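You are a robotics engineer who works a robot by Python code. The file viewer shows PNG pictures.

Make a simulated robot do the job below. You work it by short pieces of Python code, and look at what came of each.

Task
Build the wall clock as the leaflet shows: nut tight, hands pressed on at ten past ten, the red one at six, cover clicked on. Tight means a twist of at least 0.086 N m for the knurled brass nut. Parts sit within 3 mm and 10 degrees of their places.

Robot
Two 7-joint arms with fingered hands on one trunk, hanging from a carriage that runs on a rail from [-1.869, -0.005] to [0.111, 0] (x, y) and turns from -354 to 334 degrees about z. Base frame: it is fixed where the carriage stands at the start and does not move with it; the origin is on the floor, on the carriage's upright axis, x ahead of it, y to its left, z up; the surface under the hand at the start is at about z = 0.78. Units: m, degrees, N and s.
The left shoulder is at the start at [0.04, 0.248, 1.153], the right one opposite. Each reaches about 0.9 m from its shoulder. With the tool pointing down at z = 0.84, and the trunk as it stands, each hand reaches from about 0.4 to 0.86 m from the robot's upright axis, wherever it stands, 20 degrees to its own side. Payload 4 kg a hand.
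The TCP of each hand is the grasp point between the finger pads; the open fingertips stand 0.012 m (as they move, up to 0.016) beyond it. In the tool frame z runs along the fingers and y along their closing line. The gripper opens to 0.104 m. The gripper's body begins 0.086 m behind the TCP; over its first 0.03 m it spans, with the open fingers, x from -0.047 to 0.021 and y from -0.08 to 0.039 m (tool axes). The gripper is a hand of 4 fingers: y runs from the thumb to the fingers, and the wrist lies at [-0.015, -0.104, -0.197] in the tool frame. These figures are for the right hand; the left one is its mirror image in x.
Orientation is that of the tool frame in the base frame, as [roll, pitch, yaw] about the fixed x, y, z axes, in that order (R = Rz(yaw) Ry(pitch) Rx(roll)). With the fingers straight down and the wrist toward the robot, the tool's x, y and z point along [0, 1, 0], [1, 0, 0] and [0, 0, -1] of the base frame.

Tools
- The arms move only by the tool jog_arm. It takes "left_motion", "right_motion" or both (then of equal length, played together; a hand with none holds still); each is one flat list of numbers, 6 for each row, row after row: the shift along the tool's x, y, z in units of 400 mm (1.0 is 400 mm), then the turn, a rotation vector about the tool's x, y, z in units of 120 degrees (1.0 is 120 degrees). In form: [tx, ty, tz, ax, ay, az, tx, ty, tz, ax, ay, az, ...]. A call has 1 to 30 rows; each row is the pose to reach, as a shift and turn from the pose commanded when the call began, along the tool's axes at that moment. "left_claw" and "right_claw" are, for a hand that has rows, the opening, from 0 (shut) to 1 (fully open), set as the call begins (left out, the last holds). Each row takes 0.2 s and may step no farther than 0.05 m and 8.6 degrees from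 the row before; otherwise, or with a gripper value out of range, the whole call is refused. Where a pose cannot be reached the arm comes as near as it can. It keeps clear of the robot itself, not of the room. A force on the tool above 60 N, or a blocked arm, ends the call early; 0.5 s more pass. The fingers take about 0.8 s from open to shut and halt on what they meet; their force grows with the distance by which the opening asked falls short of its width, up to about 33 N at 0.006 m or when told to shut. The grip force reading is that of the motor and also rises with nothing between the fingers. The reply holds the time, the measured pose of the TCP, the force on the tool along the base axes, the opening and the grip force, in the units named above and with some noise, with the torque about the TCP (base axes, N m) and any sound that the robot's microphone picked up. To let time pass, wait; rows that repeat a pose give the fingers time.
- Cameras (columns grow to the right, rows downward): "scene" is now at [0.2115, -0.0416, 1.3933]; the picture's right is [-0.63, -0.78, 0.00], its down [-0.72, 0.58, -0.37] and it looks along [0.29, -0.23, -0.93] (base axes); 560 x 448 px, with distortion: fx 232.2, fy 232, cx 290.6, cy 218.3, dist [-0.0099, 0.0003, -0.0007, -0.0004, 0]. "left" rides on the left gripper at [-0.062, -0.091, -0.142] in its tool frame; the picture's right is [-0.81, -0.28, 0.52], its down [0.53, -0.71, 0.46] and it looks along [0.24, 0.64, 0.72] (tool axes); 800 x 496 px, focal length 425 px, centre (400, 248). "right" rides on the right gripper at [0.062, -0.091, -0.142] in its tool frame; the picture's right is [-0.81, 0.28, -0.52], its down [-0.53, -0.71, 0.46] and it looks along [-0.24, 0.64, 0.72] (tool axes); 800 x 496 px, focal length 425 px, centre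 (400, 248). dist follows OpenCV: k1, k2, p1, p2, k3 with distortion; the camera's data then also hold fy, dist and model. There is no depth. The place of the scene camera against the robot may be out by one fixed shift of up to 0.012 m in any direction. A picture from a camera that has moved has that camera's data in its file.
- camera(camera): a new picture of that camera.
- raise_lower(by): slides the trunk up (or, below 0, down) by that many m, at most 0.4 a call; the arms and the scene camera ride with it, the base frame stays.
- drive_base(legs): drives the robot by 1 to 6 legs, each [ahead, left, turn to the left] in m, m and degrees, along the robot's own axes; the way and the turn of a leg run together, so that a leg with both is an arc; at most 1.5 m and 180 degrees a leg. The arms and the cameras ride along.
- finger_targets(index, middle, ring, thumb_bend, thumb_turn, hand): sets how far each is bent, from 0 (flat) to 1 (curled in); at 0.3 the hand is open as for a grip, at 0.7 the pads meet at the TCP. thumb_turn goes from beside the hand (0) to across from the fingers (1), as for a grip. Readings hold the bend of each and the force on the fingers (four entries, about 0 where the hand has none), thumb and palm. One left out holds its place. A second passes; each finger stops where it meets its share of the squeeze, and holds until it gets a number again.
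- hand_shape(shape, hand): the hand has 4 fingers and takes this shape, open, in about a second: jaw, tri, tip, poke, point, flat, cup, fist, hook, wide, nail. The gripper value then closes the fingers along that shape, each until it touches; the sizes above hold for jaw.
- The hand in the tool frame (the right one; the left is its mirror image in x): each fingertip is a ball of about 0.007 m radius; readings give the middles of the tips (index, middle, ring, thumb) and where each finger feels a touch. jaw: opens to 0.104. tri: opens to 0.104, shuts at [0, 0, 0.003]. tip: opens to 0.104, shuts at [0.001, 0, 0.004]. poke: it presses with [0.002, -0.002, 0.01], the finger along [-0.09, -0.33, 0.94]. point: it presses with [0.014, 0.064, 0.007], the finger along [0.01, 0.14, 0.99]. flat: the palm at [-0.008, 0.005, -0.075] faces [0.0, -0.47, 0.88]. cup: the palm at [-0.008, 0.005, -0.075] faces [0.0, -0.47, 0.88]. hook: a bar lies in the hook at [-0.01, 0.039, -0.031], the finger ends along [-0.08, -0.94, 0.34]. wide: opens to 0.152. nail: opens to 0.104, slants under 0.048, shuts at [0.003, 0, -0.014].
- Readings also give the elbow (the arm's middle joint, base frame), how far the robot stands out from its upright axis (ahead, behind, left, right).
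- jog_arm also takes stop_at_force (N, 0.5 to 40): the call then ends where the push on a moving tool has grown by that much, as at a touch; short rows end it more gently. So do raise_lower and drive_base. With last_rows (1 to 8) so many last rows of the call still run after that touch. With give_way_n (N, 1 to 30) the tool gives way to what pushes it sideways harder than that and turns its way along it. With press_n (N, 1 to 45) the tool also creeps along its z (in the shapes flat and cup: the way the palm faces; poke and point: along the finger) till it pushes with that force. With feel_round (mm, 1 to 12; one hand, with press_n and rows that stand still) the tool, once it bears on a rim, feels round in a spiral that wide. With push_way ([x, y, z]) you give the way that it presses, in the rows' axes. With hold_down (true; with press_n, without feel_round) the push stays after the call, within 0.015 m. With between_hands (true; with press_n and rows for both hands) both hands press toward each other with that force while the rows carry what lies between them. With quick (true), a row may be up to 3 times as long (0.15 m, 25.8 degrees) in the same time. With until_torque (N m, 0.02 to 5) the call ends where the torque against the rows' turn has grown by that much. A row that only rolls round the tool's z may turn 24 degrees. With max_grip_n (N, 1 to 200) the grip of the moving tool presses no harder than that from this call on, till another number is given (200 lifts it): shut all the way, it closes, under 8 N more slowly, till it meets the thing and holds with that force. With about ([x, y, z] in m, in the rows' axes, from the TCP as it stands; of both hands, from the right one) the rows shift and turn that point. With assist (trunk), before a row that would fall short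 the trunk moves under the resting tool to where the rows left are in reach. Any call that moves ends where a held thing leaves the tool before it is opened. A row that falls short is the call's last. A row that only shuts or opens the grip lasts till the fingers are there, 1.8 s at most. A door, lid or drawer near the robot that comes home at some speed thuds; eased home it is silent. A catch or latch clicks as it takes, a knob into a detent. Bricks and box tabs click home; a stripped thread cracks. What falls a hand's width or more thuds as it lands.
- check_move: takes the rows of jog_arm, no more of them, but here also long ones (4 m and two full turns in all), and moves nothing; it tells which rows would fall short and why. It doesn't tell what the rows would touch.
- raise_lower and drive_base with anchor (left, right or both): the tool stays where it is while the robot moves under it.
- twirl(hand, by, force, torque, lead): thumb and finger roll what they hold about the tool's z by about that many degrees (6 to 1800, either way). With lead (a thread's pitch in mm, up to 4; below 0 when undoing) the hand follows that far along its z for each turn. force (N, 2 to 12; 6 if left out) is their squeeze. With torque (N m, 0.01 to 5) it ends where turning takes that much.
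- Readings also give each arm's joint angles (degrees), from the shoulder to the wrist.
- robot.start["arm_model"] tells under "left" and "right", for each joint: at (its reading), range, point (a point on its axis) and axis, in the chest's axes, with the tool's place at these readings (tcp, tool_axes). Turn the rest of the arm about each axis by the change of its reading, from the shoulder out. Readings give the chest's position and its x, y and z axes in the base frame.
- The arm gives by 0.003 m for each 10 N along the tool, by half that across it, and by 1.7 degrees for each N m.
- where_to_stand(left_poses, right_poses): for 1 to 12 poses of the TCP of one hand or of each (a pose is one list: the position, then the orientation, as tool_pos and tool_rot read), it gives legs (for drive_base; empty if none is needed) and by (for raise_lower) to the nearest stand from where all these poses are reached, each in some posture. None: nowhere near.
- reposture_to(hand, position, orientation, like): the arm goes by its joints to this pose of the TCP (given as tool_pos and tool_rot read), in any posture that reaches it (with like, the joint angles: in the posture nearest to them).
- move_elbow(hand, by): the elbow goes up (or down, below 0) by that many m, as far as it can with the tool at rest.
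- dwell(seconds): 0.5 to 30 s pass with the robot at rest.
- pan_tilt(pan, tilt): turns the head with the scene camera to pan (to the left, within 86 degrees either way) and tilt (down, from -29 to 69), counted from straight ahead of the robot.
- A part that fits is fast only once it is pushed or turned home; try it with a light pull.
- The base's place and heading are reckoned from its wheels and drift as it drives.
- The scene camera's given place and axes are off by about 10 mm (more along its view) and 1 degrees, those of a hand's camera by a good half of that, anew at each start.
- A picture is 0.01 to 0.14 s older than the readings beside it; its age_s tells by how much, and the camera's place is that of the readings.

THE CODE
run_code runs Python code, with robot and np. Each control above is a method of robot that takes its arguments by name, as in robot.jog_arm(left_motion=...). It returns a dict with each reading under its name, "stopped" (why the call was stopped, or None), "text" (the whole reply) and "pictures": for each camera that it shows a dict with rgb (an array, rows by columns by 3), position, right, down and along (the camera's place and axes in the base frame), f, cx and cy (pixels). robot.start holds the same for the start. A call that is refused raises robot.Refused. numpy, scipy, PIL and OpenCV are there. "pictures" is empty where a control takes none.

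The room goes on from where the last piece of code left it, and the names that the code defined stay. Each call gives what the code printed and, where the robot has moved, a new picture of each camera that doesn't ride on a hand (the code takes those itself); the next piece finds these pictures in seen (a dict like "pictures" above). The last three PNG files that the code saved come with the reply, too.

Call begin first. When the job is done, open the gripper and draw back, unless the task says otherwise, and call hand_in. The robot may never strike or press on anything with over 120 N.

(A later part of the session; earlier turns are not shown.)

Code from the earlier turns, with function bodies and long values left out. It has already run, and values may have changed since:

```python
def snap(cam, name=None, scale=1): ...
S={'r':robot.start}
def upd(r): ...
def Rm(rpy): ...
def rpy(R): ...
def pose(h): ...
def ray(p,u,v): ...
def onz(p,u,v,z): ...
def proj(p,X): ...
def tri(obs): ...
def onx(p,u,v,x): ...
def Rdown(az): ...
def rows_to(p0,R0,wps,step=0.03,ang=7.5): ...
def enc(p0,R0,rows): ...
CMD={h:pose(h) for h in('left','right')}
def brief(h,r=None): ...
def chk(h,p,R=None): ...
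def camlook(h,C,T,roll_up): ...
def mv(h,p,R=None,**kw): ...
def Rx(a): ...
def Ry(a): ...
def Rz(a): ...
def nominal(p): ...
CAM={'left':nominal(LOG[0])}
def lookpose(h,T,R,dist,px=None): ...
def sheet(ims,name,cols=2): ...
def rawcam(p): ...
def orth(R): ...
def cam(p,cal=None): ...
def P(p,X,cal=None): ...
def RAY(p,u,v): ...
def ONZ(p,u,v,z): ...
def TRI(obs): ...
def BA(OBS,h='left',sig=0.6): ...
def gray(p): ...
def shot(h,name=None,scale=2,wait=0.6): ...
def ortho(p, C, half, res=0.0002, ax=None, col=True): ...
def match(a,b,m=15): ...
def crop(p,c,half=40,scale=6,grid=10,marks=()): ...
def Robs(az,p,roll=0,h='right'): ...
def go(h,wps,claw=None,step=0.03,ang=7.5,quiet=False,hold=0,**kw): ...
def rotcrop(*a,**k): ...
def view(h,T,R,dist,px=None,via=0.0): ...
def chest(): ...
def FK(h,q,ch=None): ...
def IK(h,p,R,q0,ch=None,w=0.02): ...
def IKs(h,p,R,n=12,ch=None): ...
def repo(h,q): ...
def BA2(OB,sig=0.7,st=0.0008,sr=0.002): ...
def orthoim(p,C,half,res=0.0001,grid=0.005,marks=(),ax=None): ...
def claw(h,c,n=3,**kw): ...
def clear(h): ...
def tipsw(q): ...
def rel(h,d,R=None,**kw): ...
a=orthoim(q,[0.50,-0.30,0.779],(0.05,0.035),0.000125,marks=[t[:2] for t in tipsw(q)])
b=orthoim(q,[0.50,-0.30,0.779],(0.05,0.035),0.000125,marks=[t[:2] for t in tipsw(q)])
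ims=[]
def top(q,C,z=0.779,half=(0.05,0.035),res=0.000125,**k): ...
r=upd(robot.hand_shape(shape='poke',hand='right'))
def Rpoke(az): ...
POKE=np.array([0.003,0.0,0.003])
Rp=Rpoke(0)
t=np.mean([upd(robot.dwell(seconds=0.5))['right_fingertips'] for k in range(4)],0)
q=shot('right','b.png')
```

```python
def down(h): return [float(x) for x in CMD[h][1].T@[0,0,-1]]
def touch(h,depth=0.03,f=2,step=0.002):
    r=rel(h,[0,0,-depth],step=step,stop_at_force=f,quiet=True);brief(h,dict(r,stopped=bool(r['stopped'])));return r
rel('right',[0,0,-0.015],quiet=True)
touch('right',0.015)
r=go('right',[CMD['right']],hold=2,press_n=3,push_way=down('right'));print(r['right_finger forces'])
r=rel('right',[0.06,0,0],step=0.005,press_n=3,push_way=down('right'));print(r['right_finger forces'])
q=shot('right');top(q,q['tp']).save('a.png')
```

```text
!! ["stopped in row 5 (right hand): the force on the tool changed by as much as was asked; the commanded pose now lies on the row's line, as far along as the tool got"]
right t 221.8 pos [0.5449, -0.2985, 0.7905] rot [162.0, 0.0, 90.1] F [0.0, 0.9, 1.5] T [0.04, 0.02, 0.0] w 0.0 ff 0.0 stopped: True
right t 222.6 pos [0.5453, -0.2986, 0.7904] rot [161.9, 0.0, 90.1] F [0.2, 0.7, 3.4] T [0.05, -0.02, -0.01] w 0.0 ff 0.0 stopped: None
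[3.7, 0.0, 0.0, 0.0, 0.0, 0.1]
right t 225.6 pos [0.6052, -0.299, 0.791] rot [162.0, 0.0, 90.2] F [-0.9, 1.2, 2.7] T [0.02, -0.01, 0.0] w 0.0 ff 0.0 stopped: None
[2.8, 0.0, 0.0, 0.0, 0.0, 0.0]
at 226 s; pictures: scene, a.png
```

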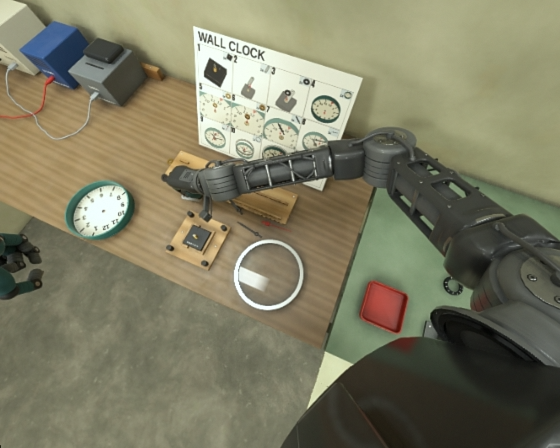

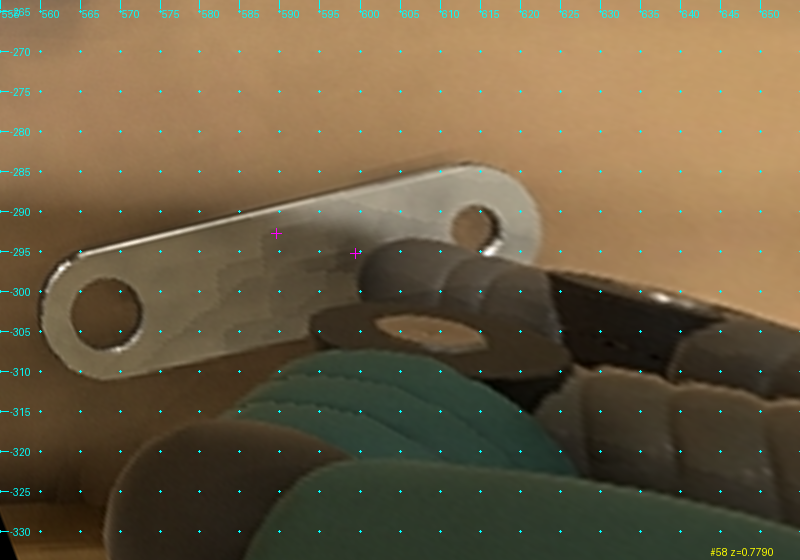

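```python
p0,R0=CMD['right']
go('right',[(p0+[0.035,0.02,0],Rz(-15)@R0),(p0+[0.04,0.075,0],Rz(-35)@R0)],step=0.005,press_n=3,push_way=down('right'))
rel('right',[0,0,0.04],quiet=True)
mv('right',[0.64,-0.25,0.85],Rdown(40),quiet=True)
upd(robot.hand_shape(shape='nail',hand='right'));claw('right',0.26)
q=shot('right','b.png');top(q,[0.635,-0.225],half=(0.07,0.05),res=0.00014).save('a.png');clear('right')
```

```text
right t 230.8 pos [0.645, -0.2217, 0.7902] rot [162.0, -0.6, 54.8] F [0.9, 0.1, 4.1] T [-0.02, 0.01, 0.01] w 0.0 ff 0.1 stopped: None
right q [70.2, 8.9, -68.5, 57.3, 79.8, -60.6, -27.6] elbow [ 0.224 -0.402  1.036] leaflet dist 0.208 min z 1.036
at 238 s; pictures: scene, b.png, a.png
```

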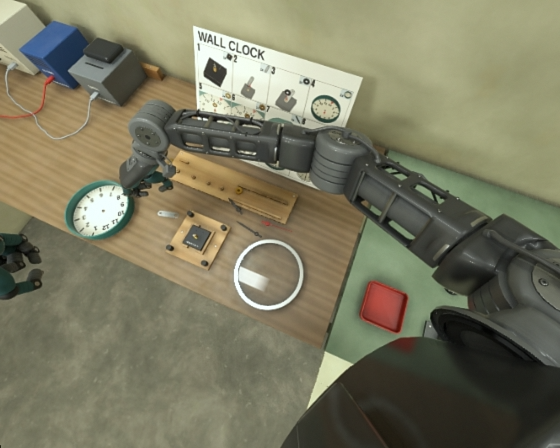

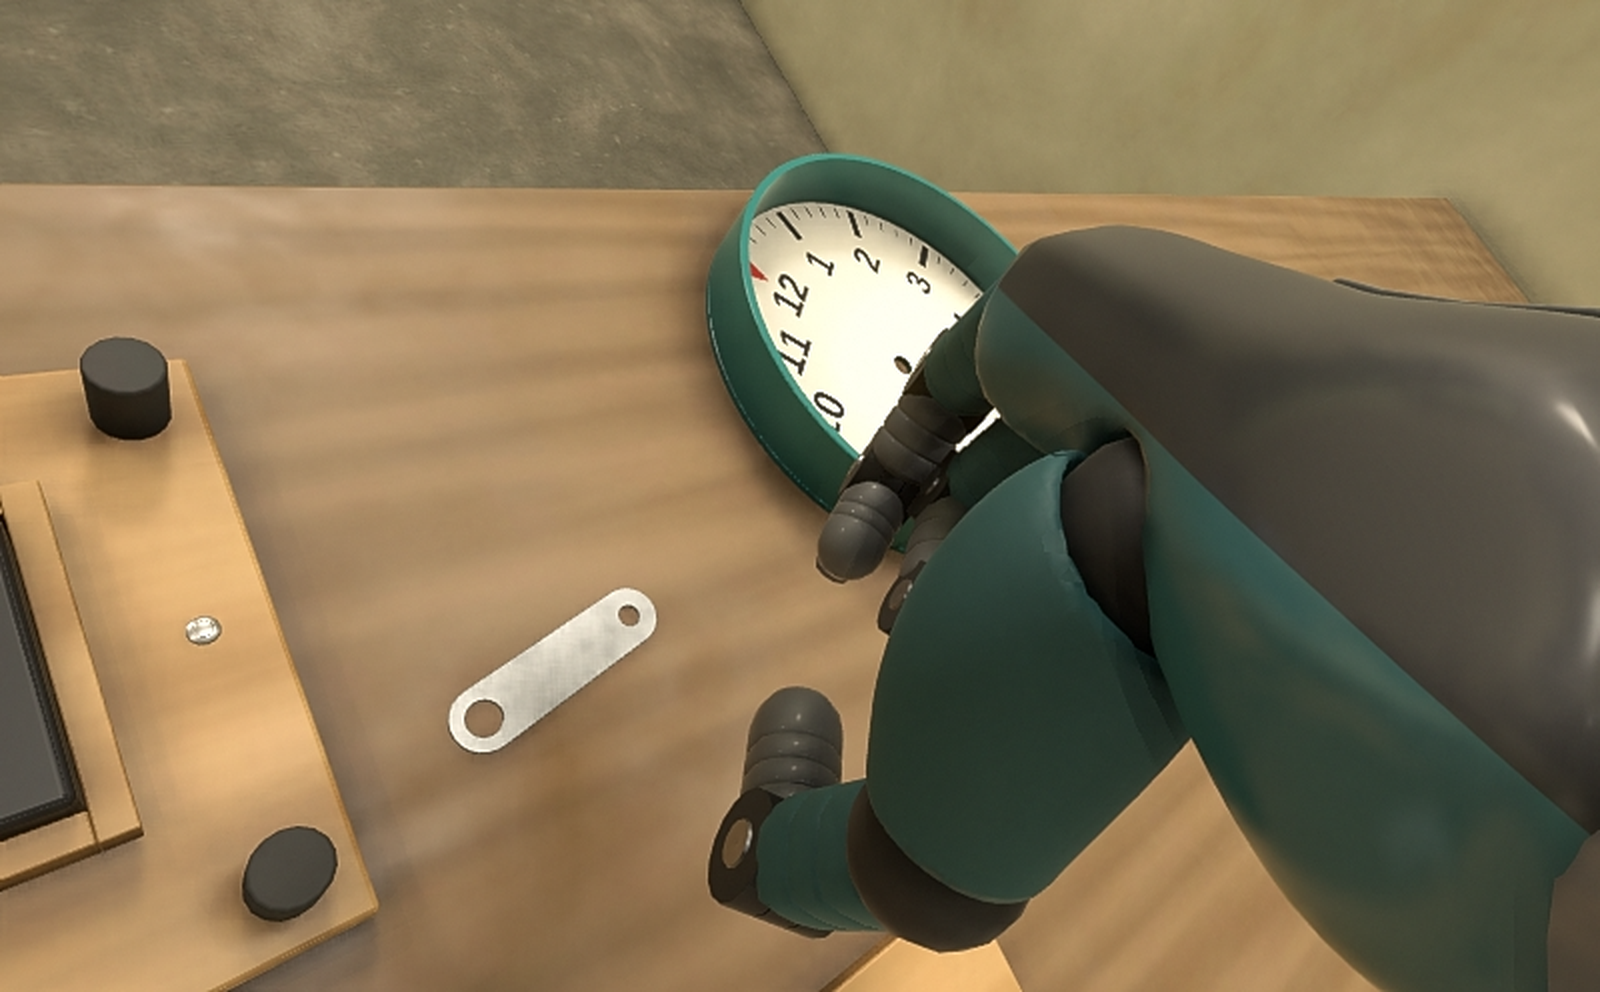

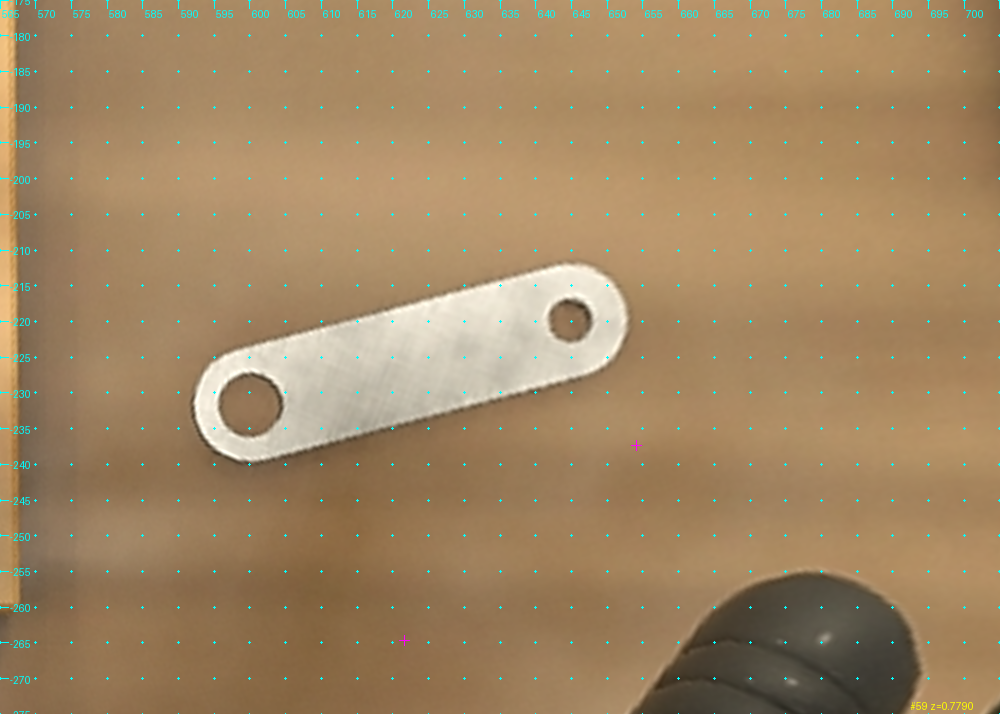

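```python
NAIL=np.array([0.002,0,-0.0055])
Rg=Rdown(104.6);G=np.array([0.6213,-0.226,0.778])
chk('right',G-Rg@NAIL+[0,0,0.012],Rg)
mv('right',G-Rg@NAIL+[0,0,0.05],Rg);clear('right')
mv('right',G-Rg@NAIL+[0,0,0.010],Rg,step=0.02)
def tipsavg(h,n=4):
    return np.mean([upd(robot.dwell(seconds=0.5))[h+'_fingertips'] for k in range(n)],0)
t=tipsavg('right');print(t)
q=shot('right','b.png');q['tips']=t;top(q,G).save('a.png')
```

```text
right hand would fall short: row 1 (row 1: the arm is stretched; short by 0.031 m and 28.0 degrees; no clear posture reaches the last pose from here; it does with the tool turned by [-15.0, -26.0, 0.0] degrees about the base axes; with assist the robot looks for a place from which the rows are in reach)
right fingertips at the last pose, as now bent (base frame): [[0.617, -0.205, 0.799], [0.634, -0.226, 0.832], [0.65, -0.225, 0.84], [0.628, -0.247, 0.8]]
  !! ['right hand out of reach, approached as far as the arm can: row 6 (row 6: the arm is stretched; short by 0.003 m and 5.0 degrees)']
right t 240.0 pos [0.6307, -0.2372, 0.8334] rot [-179.6, 0.0, 167.8] F [-0.3, 0.0, -0.1] T [0.01, 0.0, 0.0] w 0.0275 ff 0.0 stopped: None
right q [79.4, -15.3, -71.0, 6.7, 104.2, -80.0, -89.4] elbow [ 0.28  -0.277  1.091] leaflet dist 0.255 min z 1.033
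  !! ['right hand out of reach, approached as far as the arm can: row 1 (row 1: the arm is stretched; short by 0.012 m and 6.0 degrees)']
right t 240.6 pos [0.6282, -0.2375, 0.8323] rot [-179.6, -0.1, 168.2] F [-0.1, 0.4, 0.4] T [0.02, -0.01, 0.06] w 0.0275 ff 0.0 stopped: None
[[ 0.0016  0.0207 -0.0136]
 [-0.0096 -0.0044 -0.0469]
 [-0.025  -0.0072 -0.0554]
 [ 0.0017 -0.0218 -0.0146]]
at 243 s; pictures: scene, b.png, a.png
```

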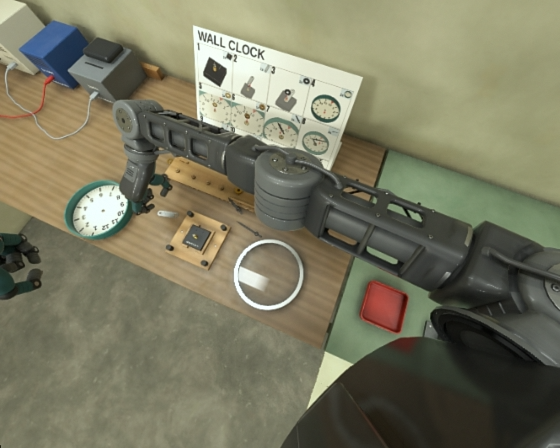

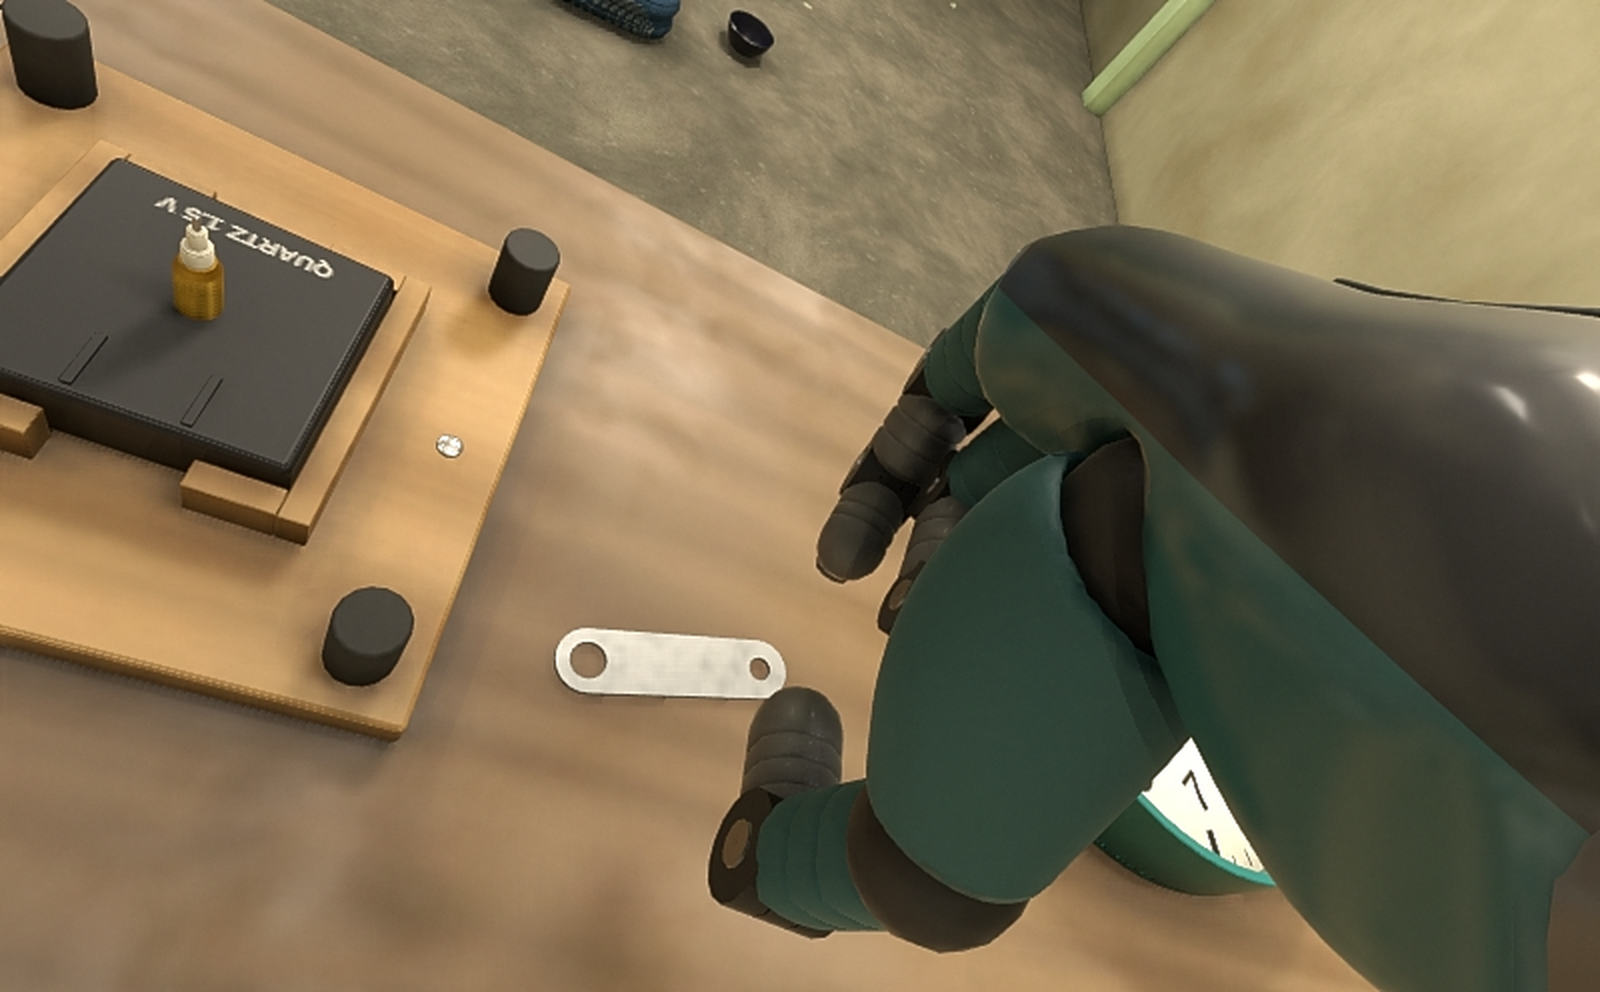

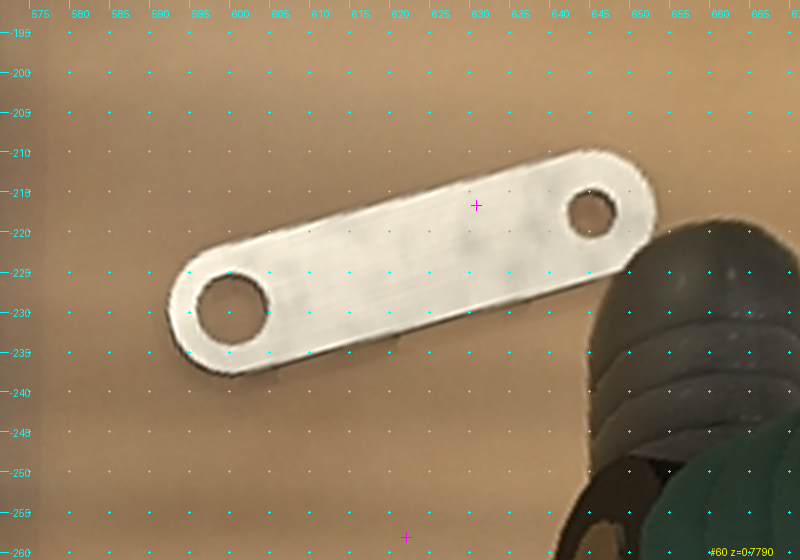

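```python
mv('right',[0.56,-0.27,0.95],Rdown(40))
mv('left',[0.58,0.03,1.0],Rdown(-40),quiet=True)
hd=S['r']['robot x, y, heading'][2]
r=upd(robot.drive_base(legs=[[0,0,-hd],[0.06,0,0],[0,0,-13]]));print(r['stopped'],r['robot x, y, heading'],r['chest position'])
for h in CMD: CMD[h]=pose(h);print(h,CMD[h][0],rpy(CMD[h][1]))
chk('right',G-Rg@NAIL+[0,0,0.0],Rg)
```

```text
right t 245.2 pos [0.5596, -0.2702, 0.9484] rot [179.9, 0.0, 129.9] F [0.2, -0.2, 0.1] T [-0.02, 0.01, -0.02] w 0.0275 ff 0.1 stopped: None
None [0.0979, 0.0018, -13.4] [0.0984, -0.0009, 1.1362]
left [0.6184 0.1582 1.    ] [-179.7    0.    63.8]
right [ 0.6695 -0.134   0.9476] [180.   -0.1 144.1]
every row is in reach
right fingertips at the last pose, as now bent (base frame): [[0.616, -0.206, 0.787], [0.633, -0.227, 0.82], [0.649, -0.226, 0.828], [0.626, -0.247, 0.788]]
at 250 s; pictures: scene
```

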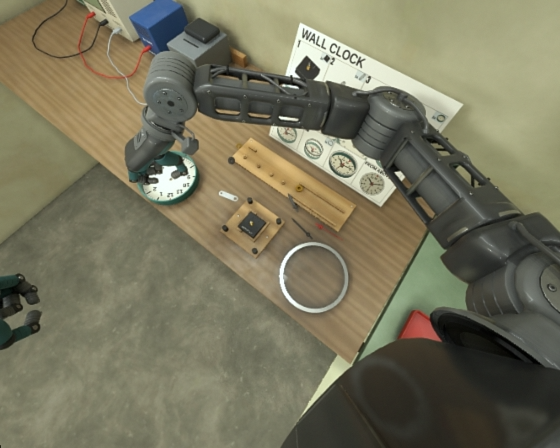

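```python
mv('right',G-Rg@NAIL+[0,0,0.07],Rg);clear('right')
mv('right',G-Rg@NAIL+[0,0,0.012],Rg,step=0.015)
q=shot('right','b.png');q['tips']=t;top(q,G).save('a.png');print(q['tp'])
```

```text
right t 251.6 pos [0.623, -0.2253, 0.8441] rot [179.8, -0.1, -165.3] F [-0.2, 0.8, -0.3] T [-0.03, 0.01, -0.02] w 0.0275 ff 0.0 stopped: None
right q [68.1, 26.5, -68.1, 67.4, 104.2, -87.3, -81.6] elbow [ 0.33  -0.434  1.035] leaflet dist 0.182 min z 1.035
right t 253.0 pos [0.623, -0.2271, 0.7872] rot [179.9, -0.3, -165.3] F [-0.6, -0.3, -1.1] T [0.0, -0.01, 0.02] w 0.0275 ff 0.2 stopped: None
[ 0.623  -0.2272  0.7874]
at 254 s; pictures: scene, b.png, a.png
```

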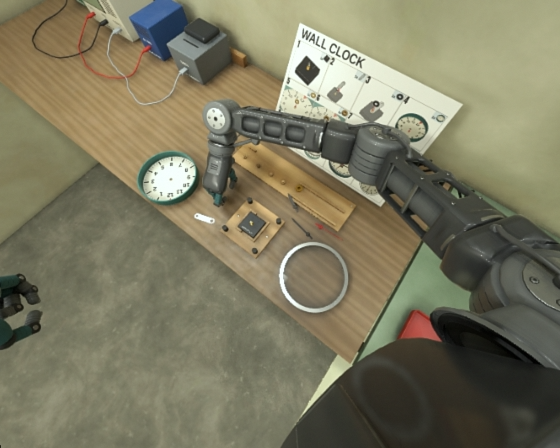

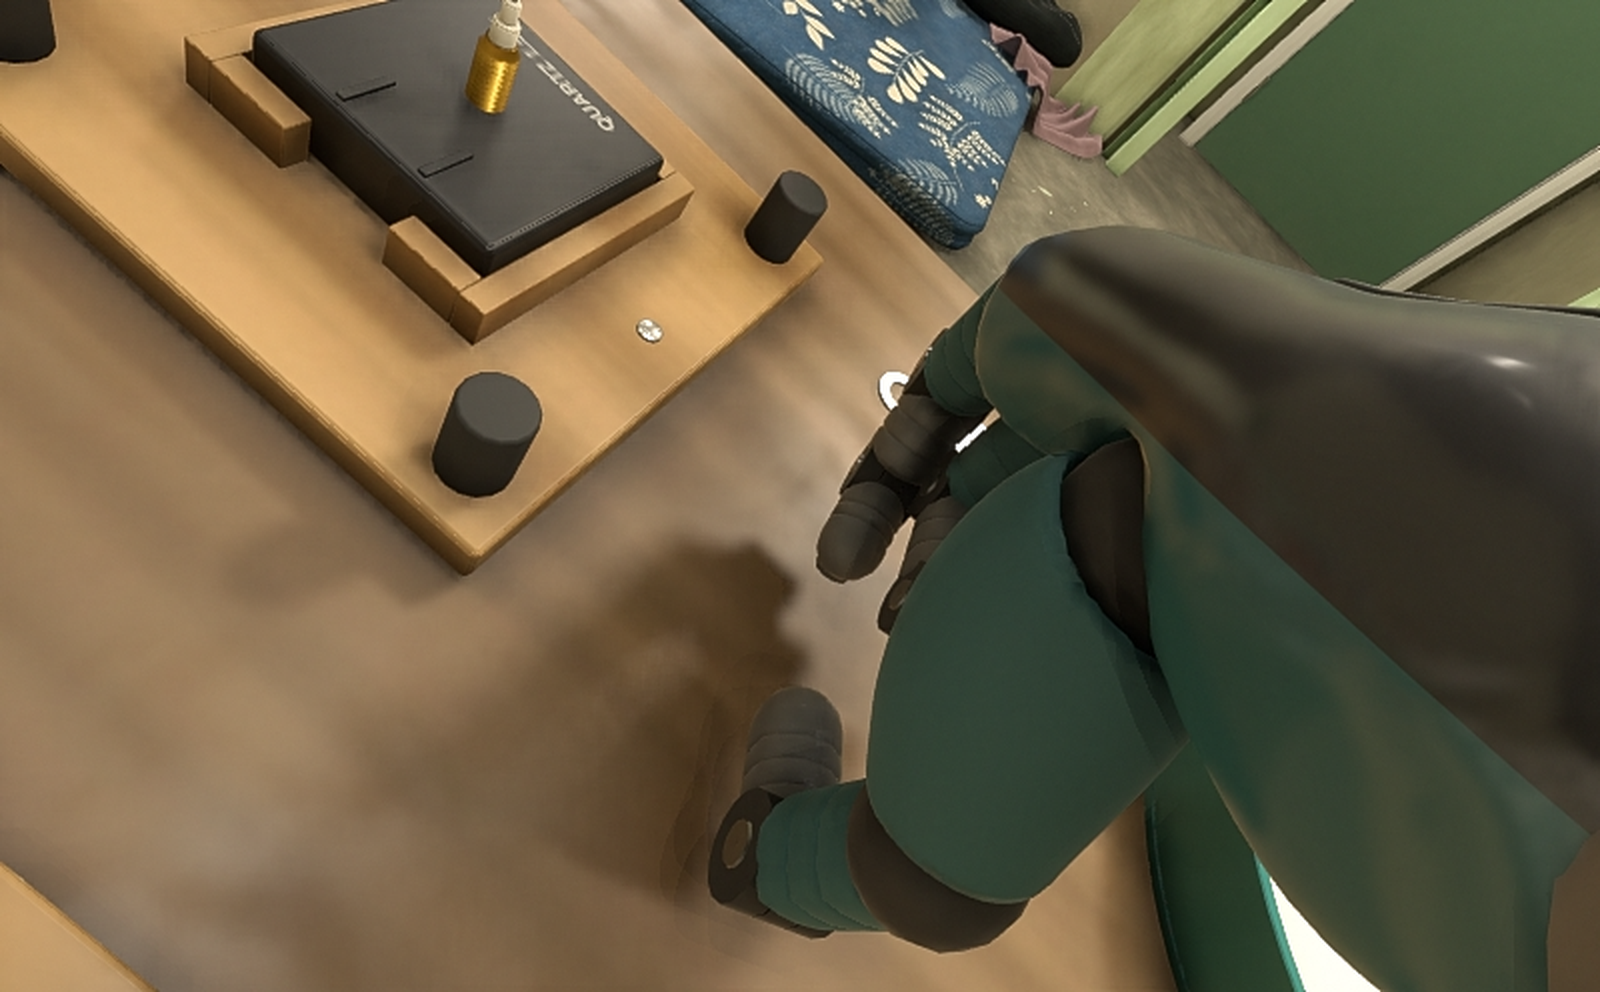

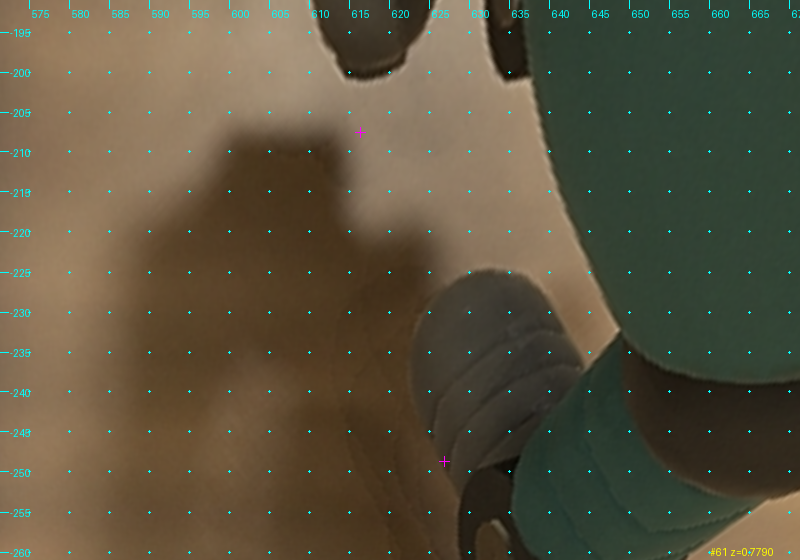

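```python
sc=seen['scene']
print(onz(sc,228,196,0.779),onz(sc,204,218,0.779))
print(S['r']['text'])
rel('right',[0,0,0.05],step=0.01)
mv('right',[0.63,-0.19,0.86],Rdown(80),step=0.015)
q=shot('right','b.png');top(q,[0.62,-0.14],half=(0.09,0.07),res=0.00018,grid=0.01).save('a.png')
```

```text
[ 0.6242 -0.2223  0.779 ] [ 0.6302 -0.1316  0.779 ]
t: 253.6
left_tool_pos: [0.6183, 0.1584, 1.0]
left_tool_rot: [-179.7, 0.0, 63.8]
left_contact_force: [0.4, -0.4, 0.0]
left_mean force: [0.02, 0.05, -0.07]
left_ft_torque: [0.01, 0.03, 0.01]
left_grip_width: 0.0089
left_finger_force: 0.0
left_shape: nail
left_bend: [0.74, 0.93, 0.95, 0.5, 1.0]
left_finger forces: [0.0, 0.0, 0.0, 0.0, 0.1, 0.0]
left_fingertips: [[-0.0024, 0.012, -0.0137], [0.009, -0.0041, -0.0471], [0.0245, -0.0066, -0.0561], [-0.002, -0.0119, -0.0154]]
left_joint angles: [129.7, 78.7, -121.2, 130.4, 76.6, -62.7, 42.9]
left_elbow: [0.3491, 0.5188, 1.1819]
right_tool_pos: [0.623, -0.2272, 0.7874]
right_tool_rot: [-180.0, -0.3, -165.4]
right_contact_force: [0.6, 0.1, 0.3]
right_mean force: [0.03, 0.11, -0.18]
right_ft_torque: [0.0, 0.0, 0.01]
right_grip_width: 0.0275
right_finger_force: 0.1
right_shape: nail
right_bend: [0.71, 0.93, 0.95, 0.5, 1.0]
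right_finger forces: [0.1, 0.0, 0.0, 0.0, 0.0, 0.0]
right_fingertips: [[0.0016, 0.0207, -0.0136], [-0.0096, -0.0044, -0.0469], [-0.025, -0.0072, -0.0554], [0.0017, -0.0218, -0.0146]]
right_joint angles: [63.8, 24.7, -68.7, 62.9, 101.7, -84.3, -86.5]
right_elbow: [0.3281, -0.4236, 1.0117]
trunk travel left (down, up): [-0.259, 0.504]
robot x, y, heading: [0.0979, 0.0018, -13.4]
stands out: [0.685, 0.094, 0.635, 0.438]
chest position: [0.0997, -0.0005, 1.1377]
chest axes: [[0.9723, -0.2338, 0.0], [0.2338, 0.9723, 0.0], [0.0, 0.0, 1.0]]
head pan, tilt: [-39.0, 68.5]
right t 255.8 pos [0.6242, -0.2256, 0.8355] rot [179.9, -0.3, -165.4] F [0.6, 0.8, 0.3] T [-0.01, -0.01, 0.0] w 0.0275 ff 0.1 stopped: None
right t 256.9 pos [0.6301, -0.19, 0.8607] rot [-179.9, -0.1, 169.7] F [0.2, 0.4, -0.6] T [-0.01, 0.0, -0.01] w 0.0275 ff 0.2 stopped: None
at 258 s; pictures: scene, b.png, a.png
```

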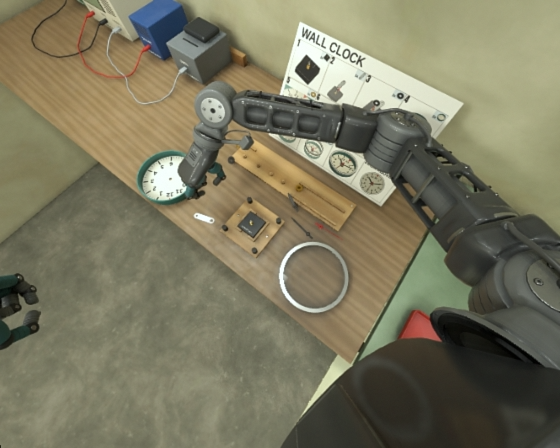

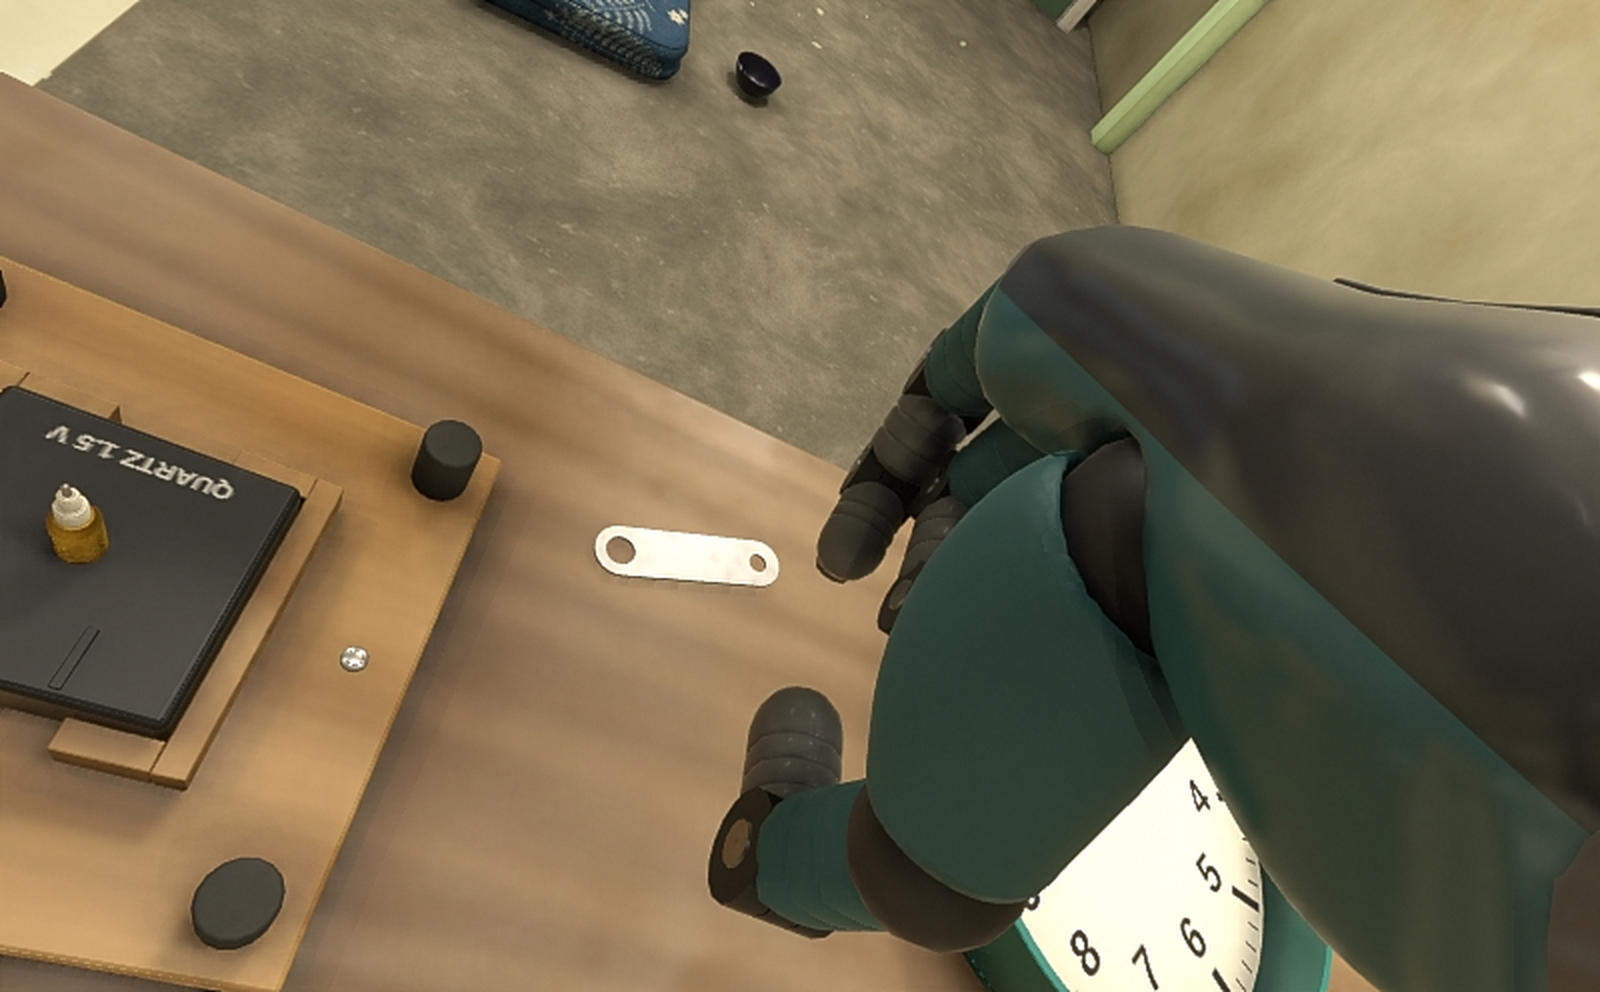

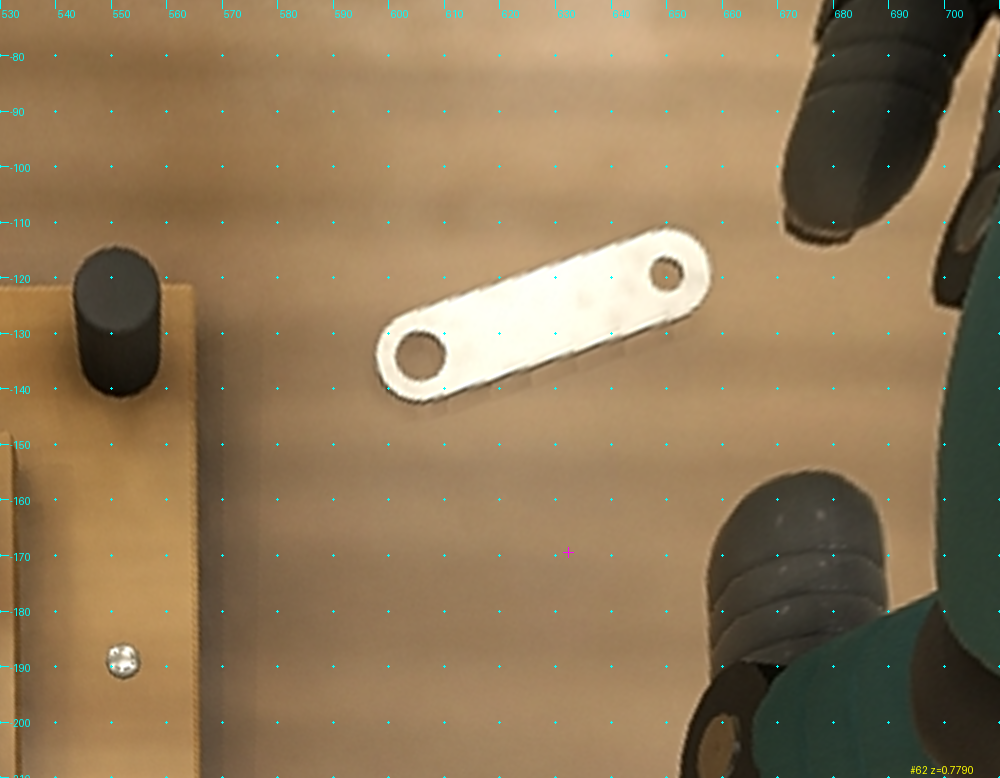

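```python
Rg=Rdown(108.5);G=np.array([0.6266,-0.127,0.778])
mv('right',G-Rg@NAIL+[0,0,0.05],Rg,step=0.012,ang=5);clear('right')
q=shot('right');a=top(q,G)
mv('right',G-Rg@NAIL+[0,0,0.008],Rg,step=0.006)
q=shot('right');q['tips']=t;b=top(q,G);print(q['tp'])
sheet([a,b],'a.png')
```

```text
right t 259.5 pos [0.6278, -0.1262, 0.8227] rot [-179.8, 0.0, -161.3] F [-0.1, -0.8, -0.7] T [0.0, 0.02, 0.01] w 0.0275 ff 0.1 stopped: None
right q [67.8, 15.1, -71.0, 63.1, 101.3, -83.8, -79.7] elbow [ 0.358 -0.377  1.026] leaflet dist 0.222 min z 1.020
right t 261.8 pos [0.6285, -0.1262, 0.7822] rot [-179.8, 0.0, -161.4] F [0.8, -0.5, 0.6] T [0.0, -0.03, 0.01] w 0.0275 ff 0.1 stopped: None
[ 0.6286 -0.1264  0.7824]
at 262 s; pictures: scene, a.png
```

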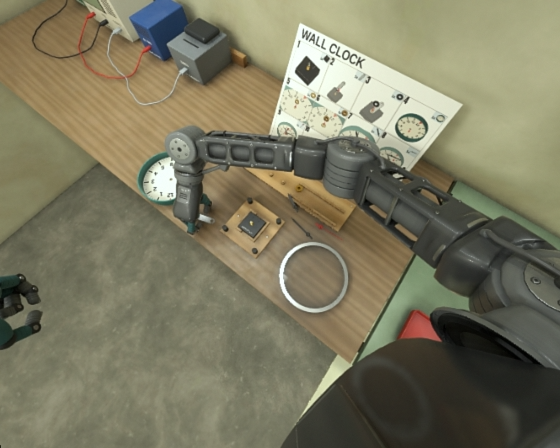

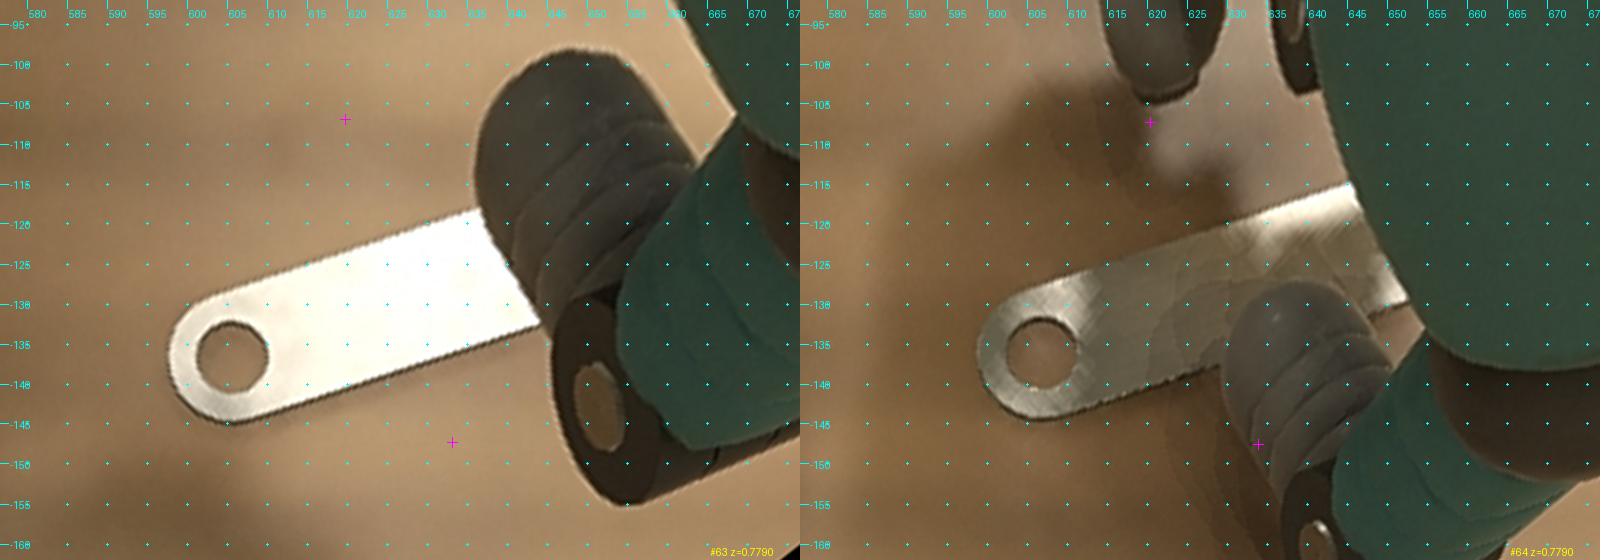

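```python
rel('right',[0.0005,-0.0016,0],quiet=True)
touch('right',0.016)
r=go('right',[CMD['right']],hold=2,press_n=3);print(r['right_finger forces'])
q=shot('right');a=top(q,G)
r=go('right',[CMD['right']],claw=0.0,hold=7,press_n=3,max_grip_n=5);print(r['right_finger forces'],r['right_fingertips'])
q=shot('right');b=top(q,G)
r=rel('right',[0,0,0.016],step=0.004);print(r['right_finger forces'])
q=shot('right');c=top(q,G,z=0.795)
sheet([a,b,c],'a.png')
```

```text
!! ["stopped in row 7 (right hand): the force on the tool changed by as much as was asked; the commanded pose now lies on the row's line, as far along as the tool got"]
right t 264.7 pos [0.6285, -0.1266, 0.7742] rot [-179.9, 0.0, -161.4] F [0.1, 0.3, 1.8] T [0.04, 0.0, 0.04] w 0.0277 ff 0.1 stopped: True
right t 265.5 pos [0.6282, -0.1262, 0.7743] rot [-179.9, 0.1, -161.4] F [-0.2, -1.6, 2.8] T [0.05, 0.02, 0.02] w 0.0269 ff 0.1 stopped: None
[2.6, 0.0, 0.1, 0.1, 0.0, 0.0]
right t 268.7 pos [0.6305, -0.1271, 0.7737] rot [-179.9, 0.1, -161.4] F [0.0, 0.9, 2.9] T [0.03, 0.04, -0.05] w 0.0108 ff 5.0 stopped: None
[7.8, 0.0, 0.0, 0.1, 5.7, 0.0] [[0.004, 0.012, -0.0139], [-0.0087, -0.0027, -0.0575], [-0.0257, -0.0047, -0.0645], [0.0036, -0.0146, -0.0153]]
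right t 270.5 pos [0.6279, -0.1278, 0.7896] rot [-179.8, 0.1, -161.4] F [0.5, 0.5, -0.5] T [-0.03, -0.02, 0.02] w 0.0101 ff 4.8 stopped: None
[5.2, 0.0, 0.1, 0.1, 5.3, 0.0]
at 271 s; pictures: scene, a.png
```

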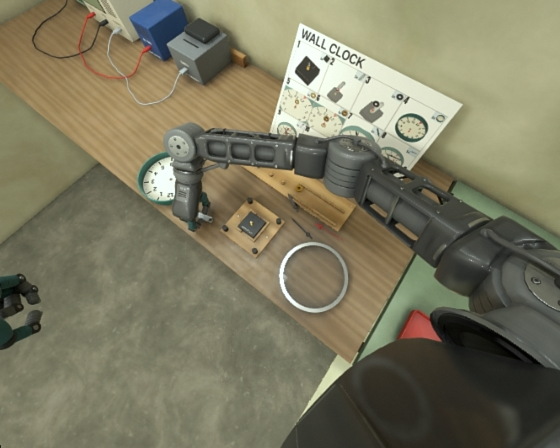

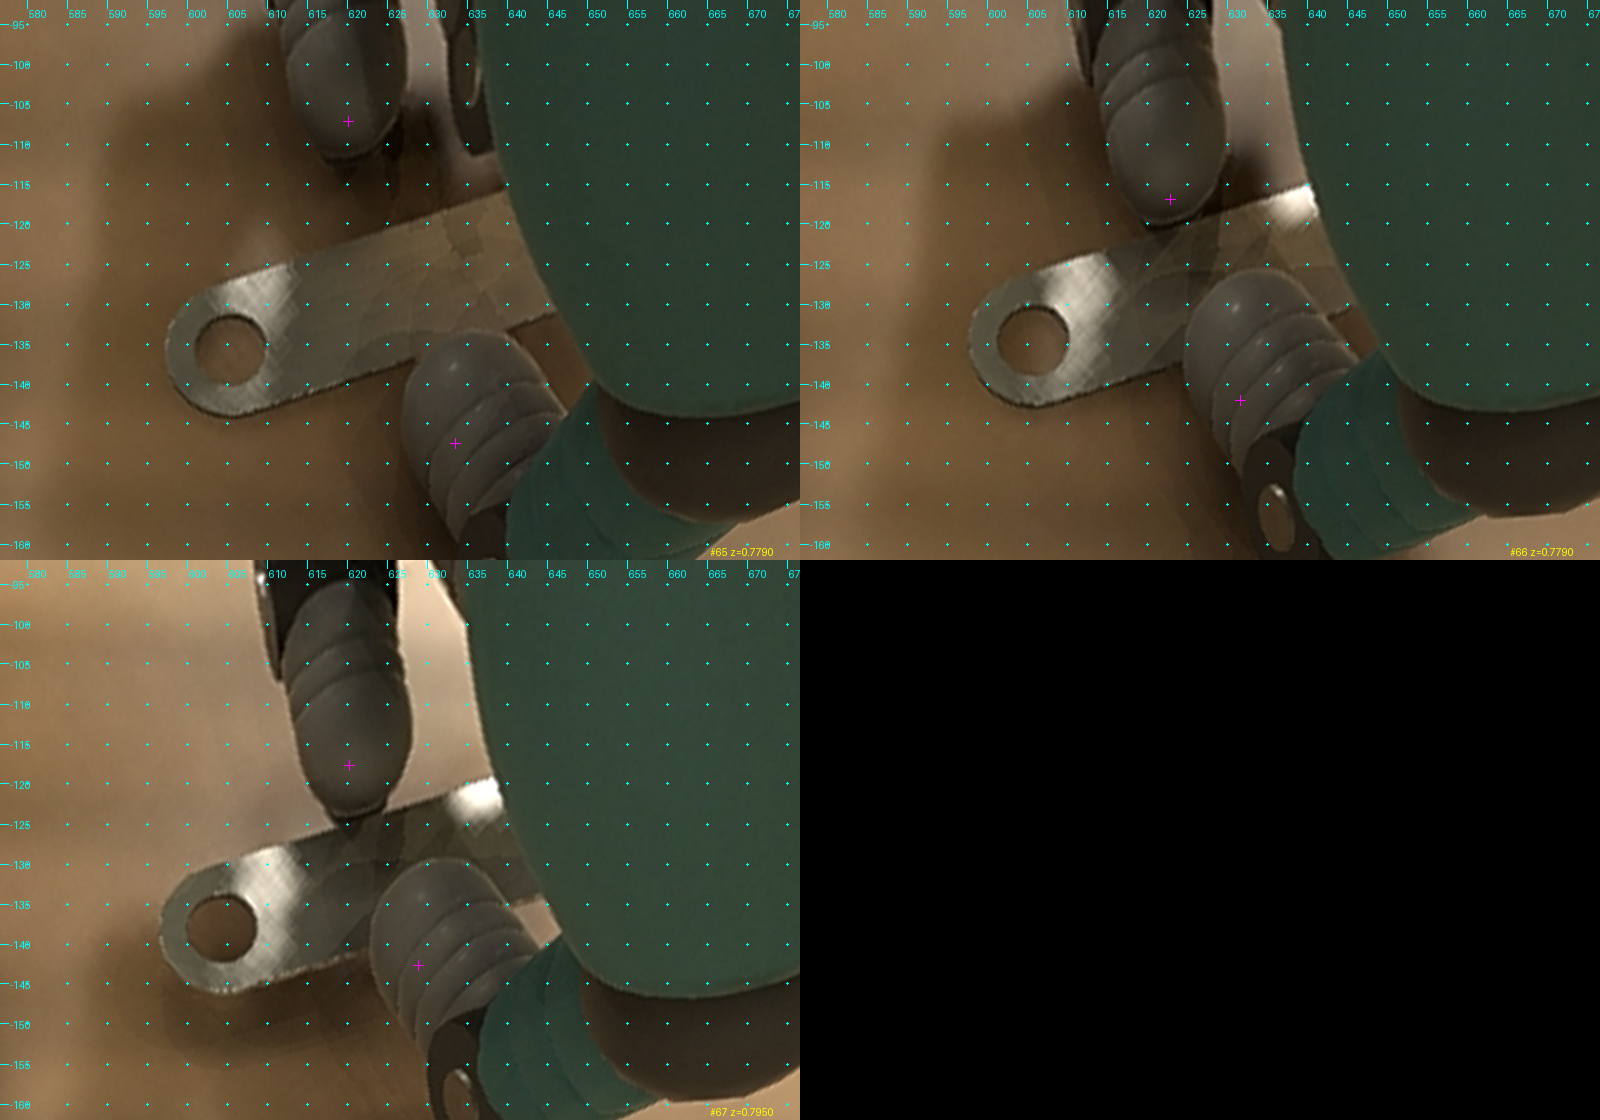

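```python
def intool(q,X): return q['tR'].T@(np.array(X)-q['tp'])
HOLE=intool(q,[0.6043,-0.138,0.795]);print(HOLE)
SHAFT=np.array([0.5012,-0.1939,0.8295])
rel('right',[0,0,0.07],step=0.01,quiet=True)
Rp=Rdown(0.3)
mv('right',SHAFT+[0,0,0.025]-Rp@HOLE,Rp,step=0.015,ang=5);clear('right')
q=shot('right','b.png')
for az,pp,px in((-60,20,(560,80)),(-75,25,(600,80)),(-50,20,(560,80)),(-30,20,(560,80))):
    R=Robs(az,pp,h='left');Pp=lookpose('left',SHAFT,R,0.17,px);c=Pp+R@CAM['left'][0];d=SHAFT-c
    print(az,pp,Pp,'cam',c,'view az %.0f el %.0f'%(np.degrees(np.arctan2(d[1],d[0])),np.degrees(np.arcsin(d[2]/np.linalg.norm(d)))),'wrist',Pp+R@[.015,-.104,-.197],IK('left',Pp,R,np.array([98,39,-121,106,-7,9,25.]),w=0.3))
```

```text
[ 0.0255 -0.0023 -0.0056]
  !! ['stopped in row 13 (right hand): the held thing left the tool; the commanded pose is now the measured one']
right t 275.8 pos [0.5691, -0.1721, 0.8535] rot [-180.0, -0.3, 146.4] F [0.6, 0.4, 0.3] T [0.02, 0.04, 0.01] w 0.0001 ff 0.1 stopped: stopped in row 13 (right hand): the held thing left the tool; the commanded pose is now the measured one
right q [60.9, 42.7, -68.7, 107.0, 77.7, -60.2, -12.2] elbow [ 0.259 -0.499  1.021] leaflet dist 0.121 min z 1.021
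-60 20 [ 0.5612 -0.2347  0.9166] cam [ 0.5626 -0.0548  0.9054] view az -114 el -27 wrist [ 0.5613 -0.0268  0.998 ] (array([ 54.2792,  30.8547, -70.1421, 103.1439, -77.8719,  29.6153,  59.0128]), np.float64(0.006354073491374485))
-75 25 [ 0.5436 -0.2585  0.9211] cam [ 0.5914 -0.0848  0.9235] view az -130 el -34 wrist [ 0.5995 -0.0653  1.0179] (array([ 59.9529,  23.3975, -70.5653,  91.7242, -62.4517,  46.7089,  45.98  ]), np.float64(0.0020480658963257753))
-50 20 [ 0.5674 -0.2236  0.9166] cam [ 0.5376 -0.0462  0.9054] view az -104 el -27 wrist [ 0.5313 -0.0189  0.998 ] (array([ 49.8303,  32.2353, -67.7272, 109.4306,  74.2313, -25.7663, -94.366 ]), np.float64(0.010976861566328483))
-30 20 [ 0.5735 -0.1992  0.9166] cam [ 0.4849 -0.0427  0.9054] view az -84 el -27 wrist [ 0.4697 -0.0191  0.998 ] (array([ 37.3026,  29.2504, -60.5911, 119.0668,  22.9916, -36.8523, -51.956 ]), np.float64(0.009655332874887762))
at 276 s; pictures: scene, b.png
```

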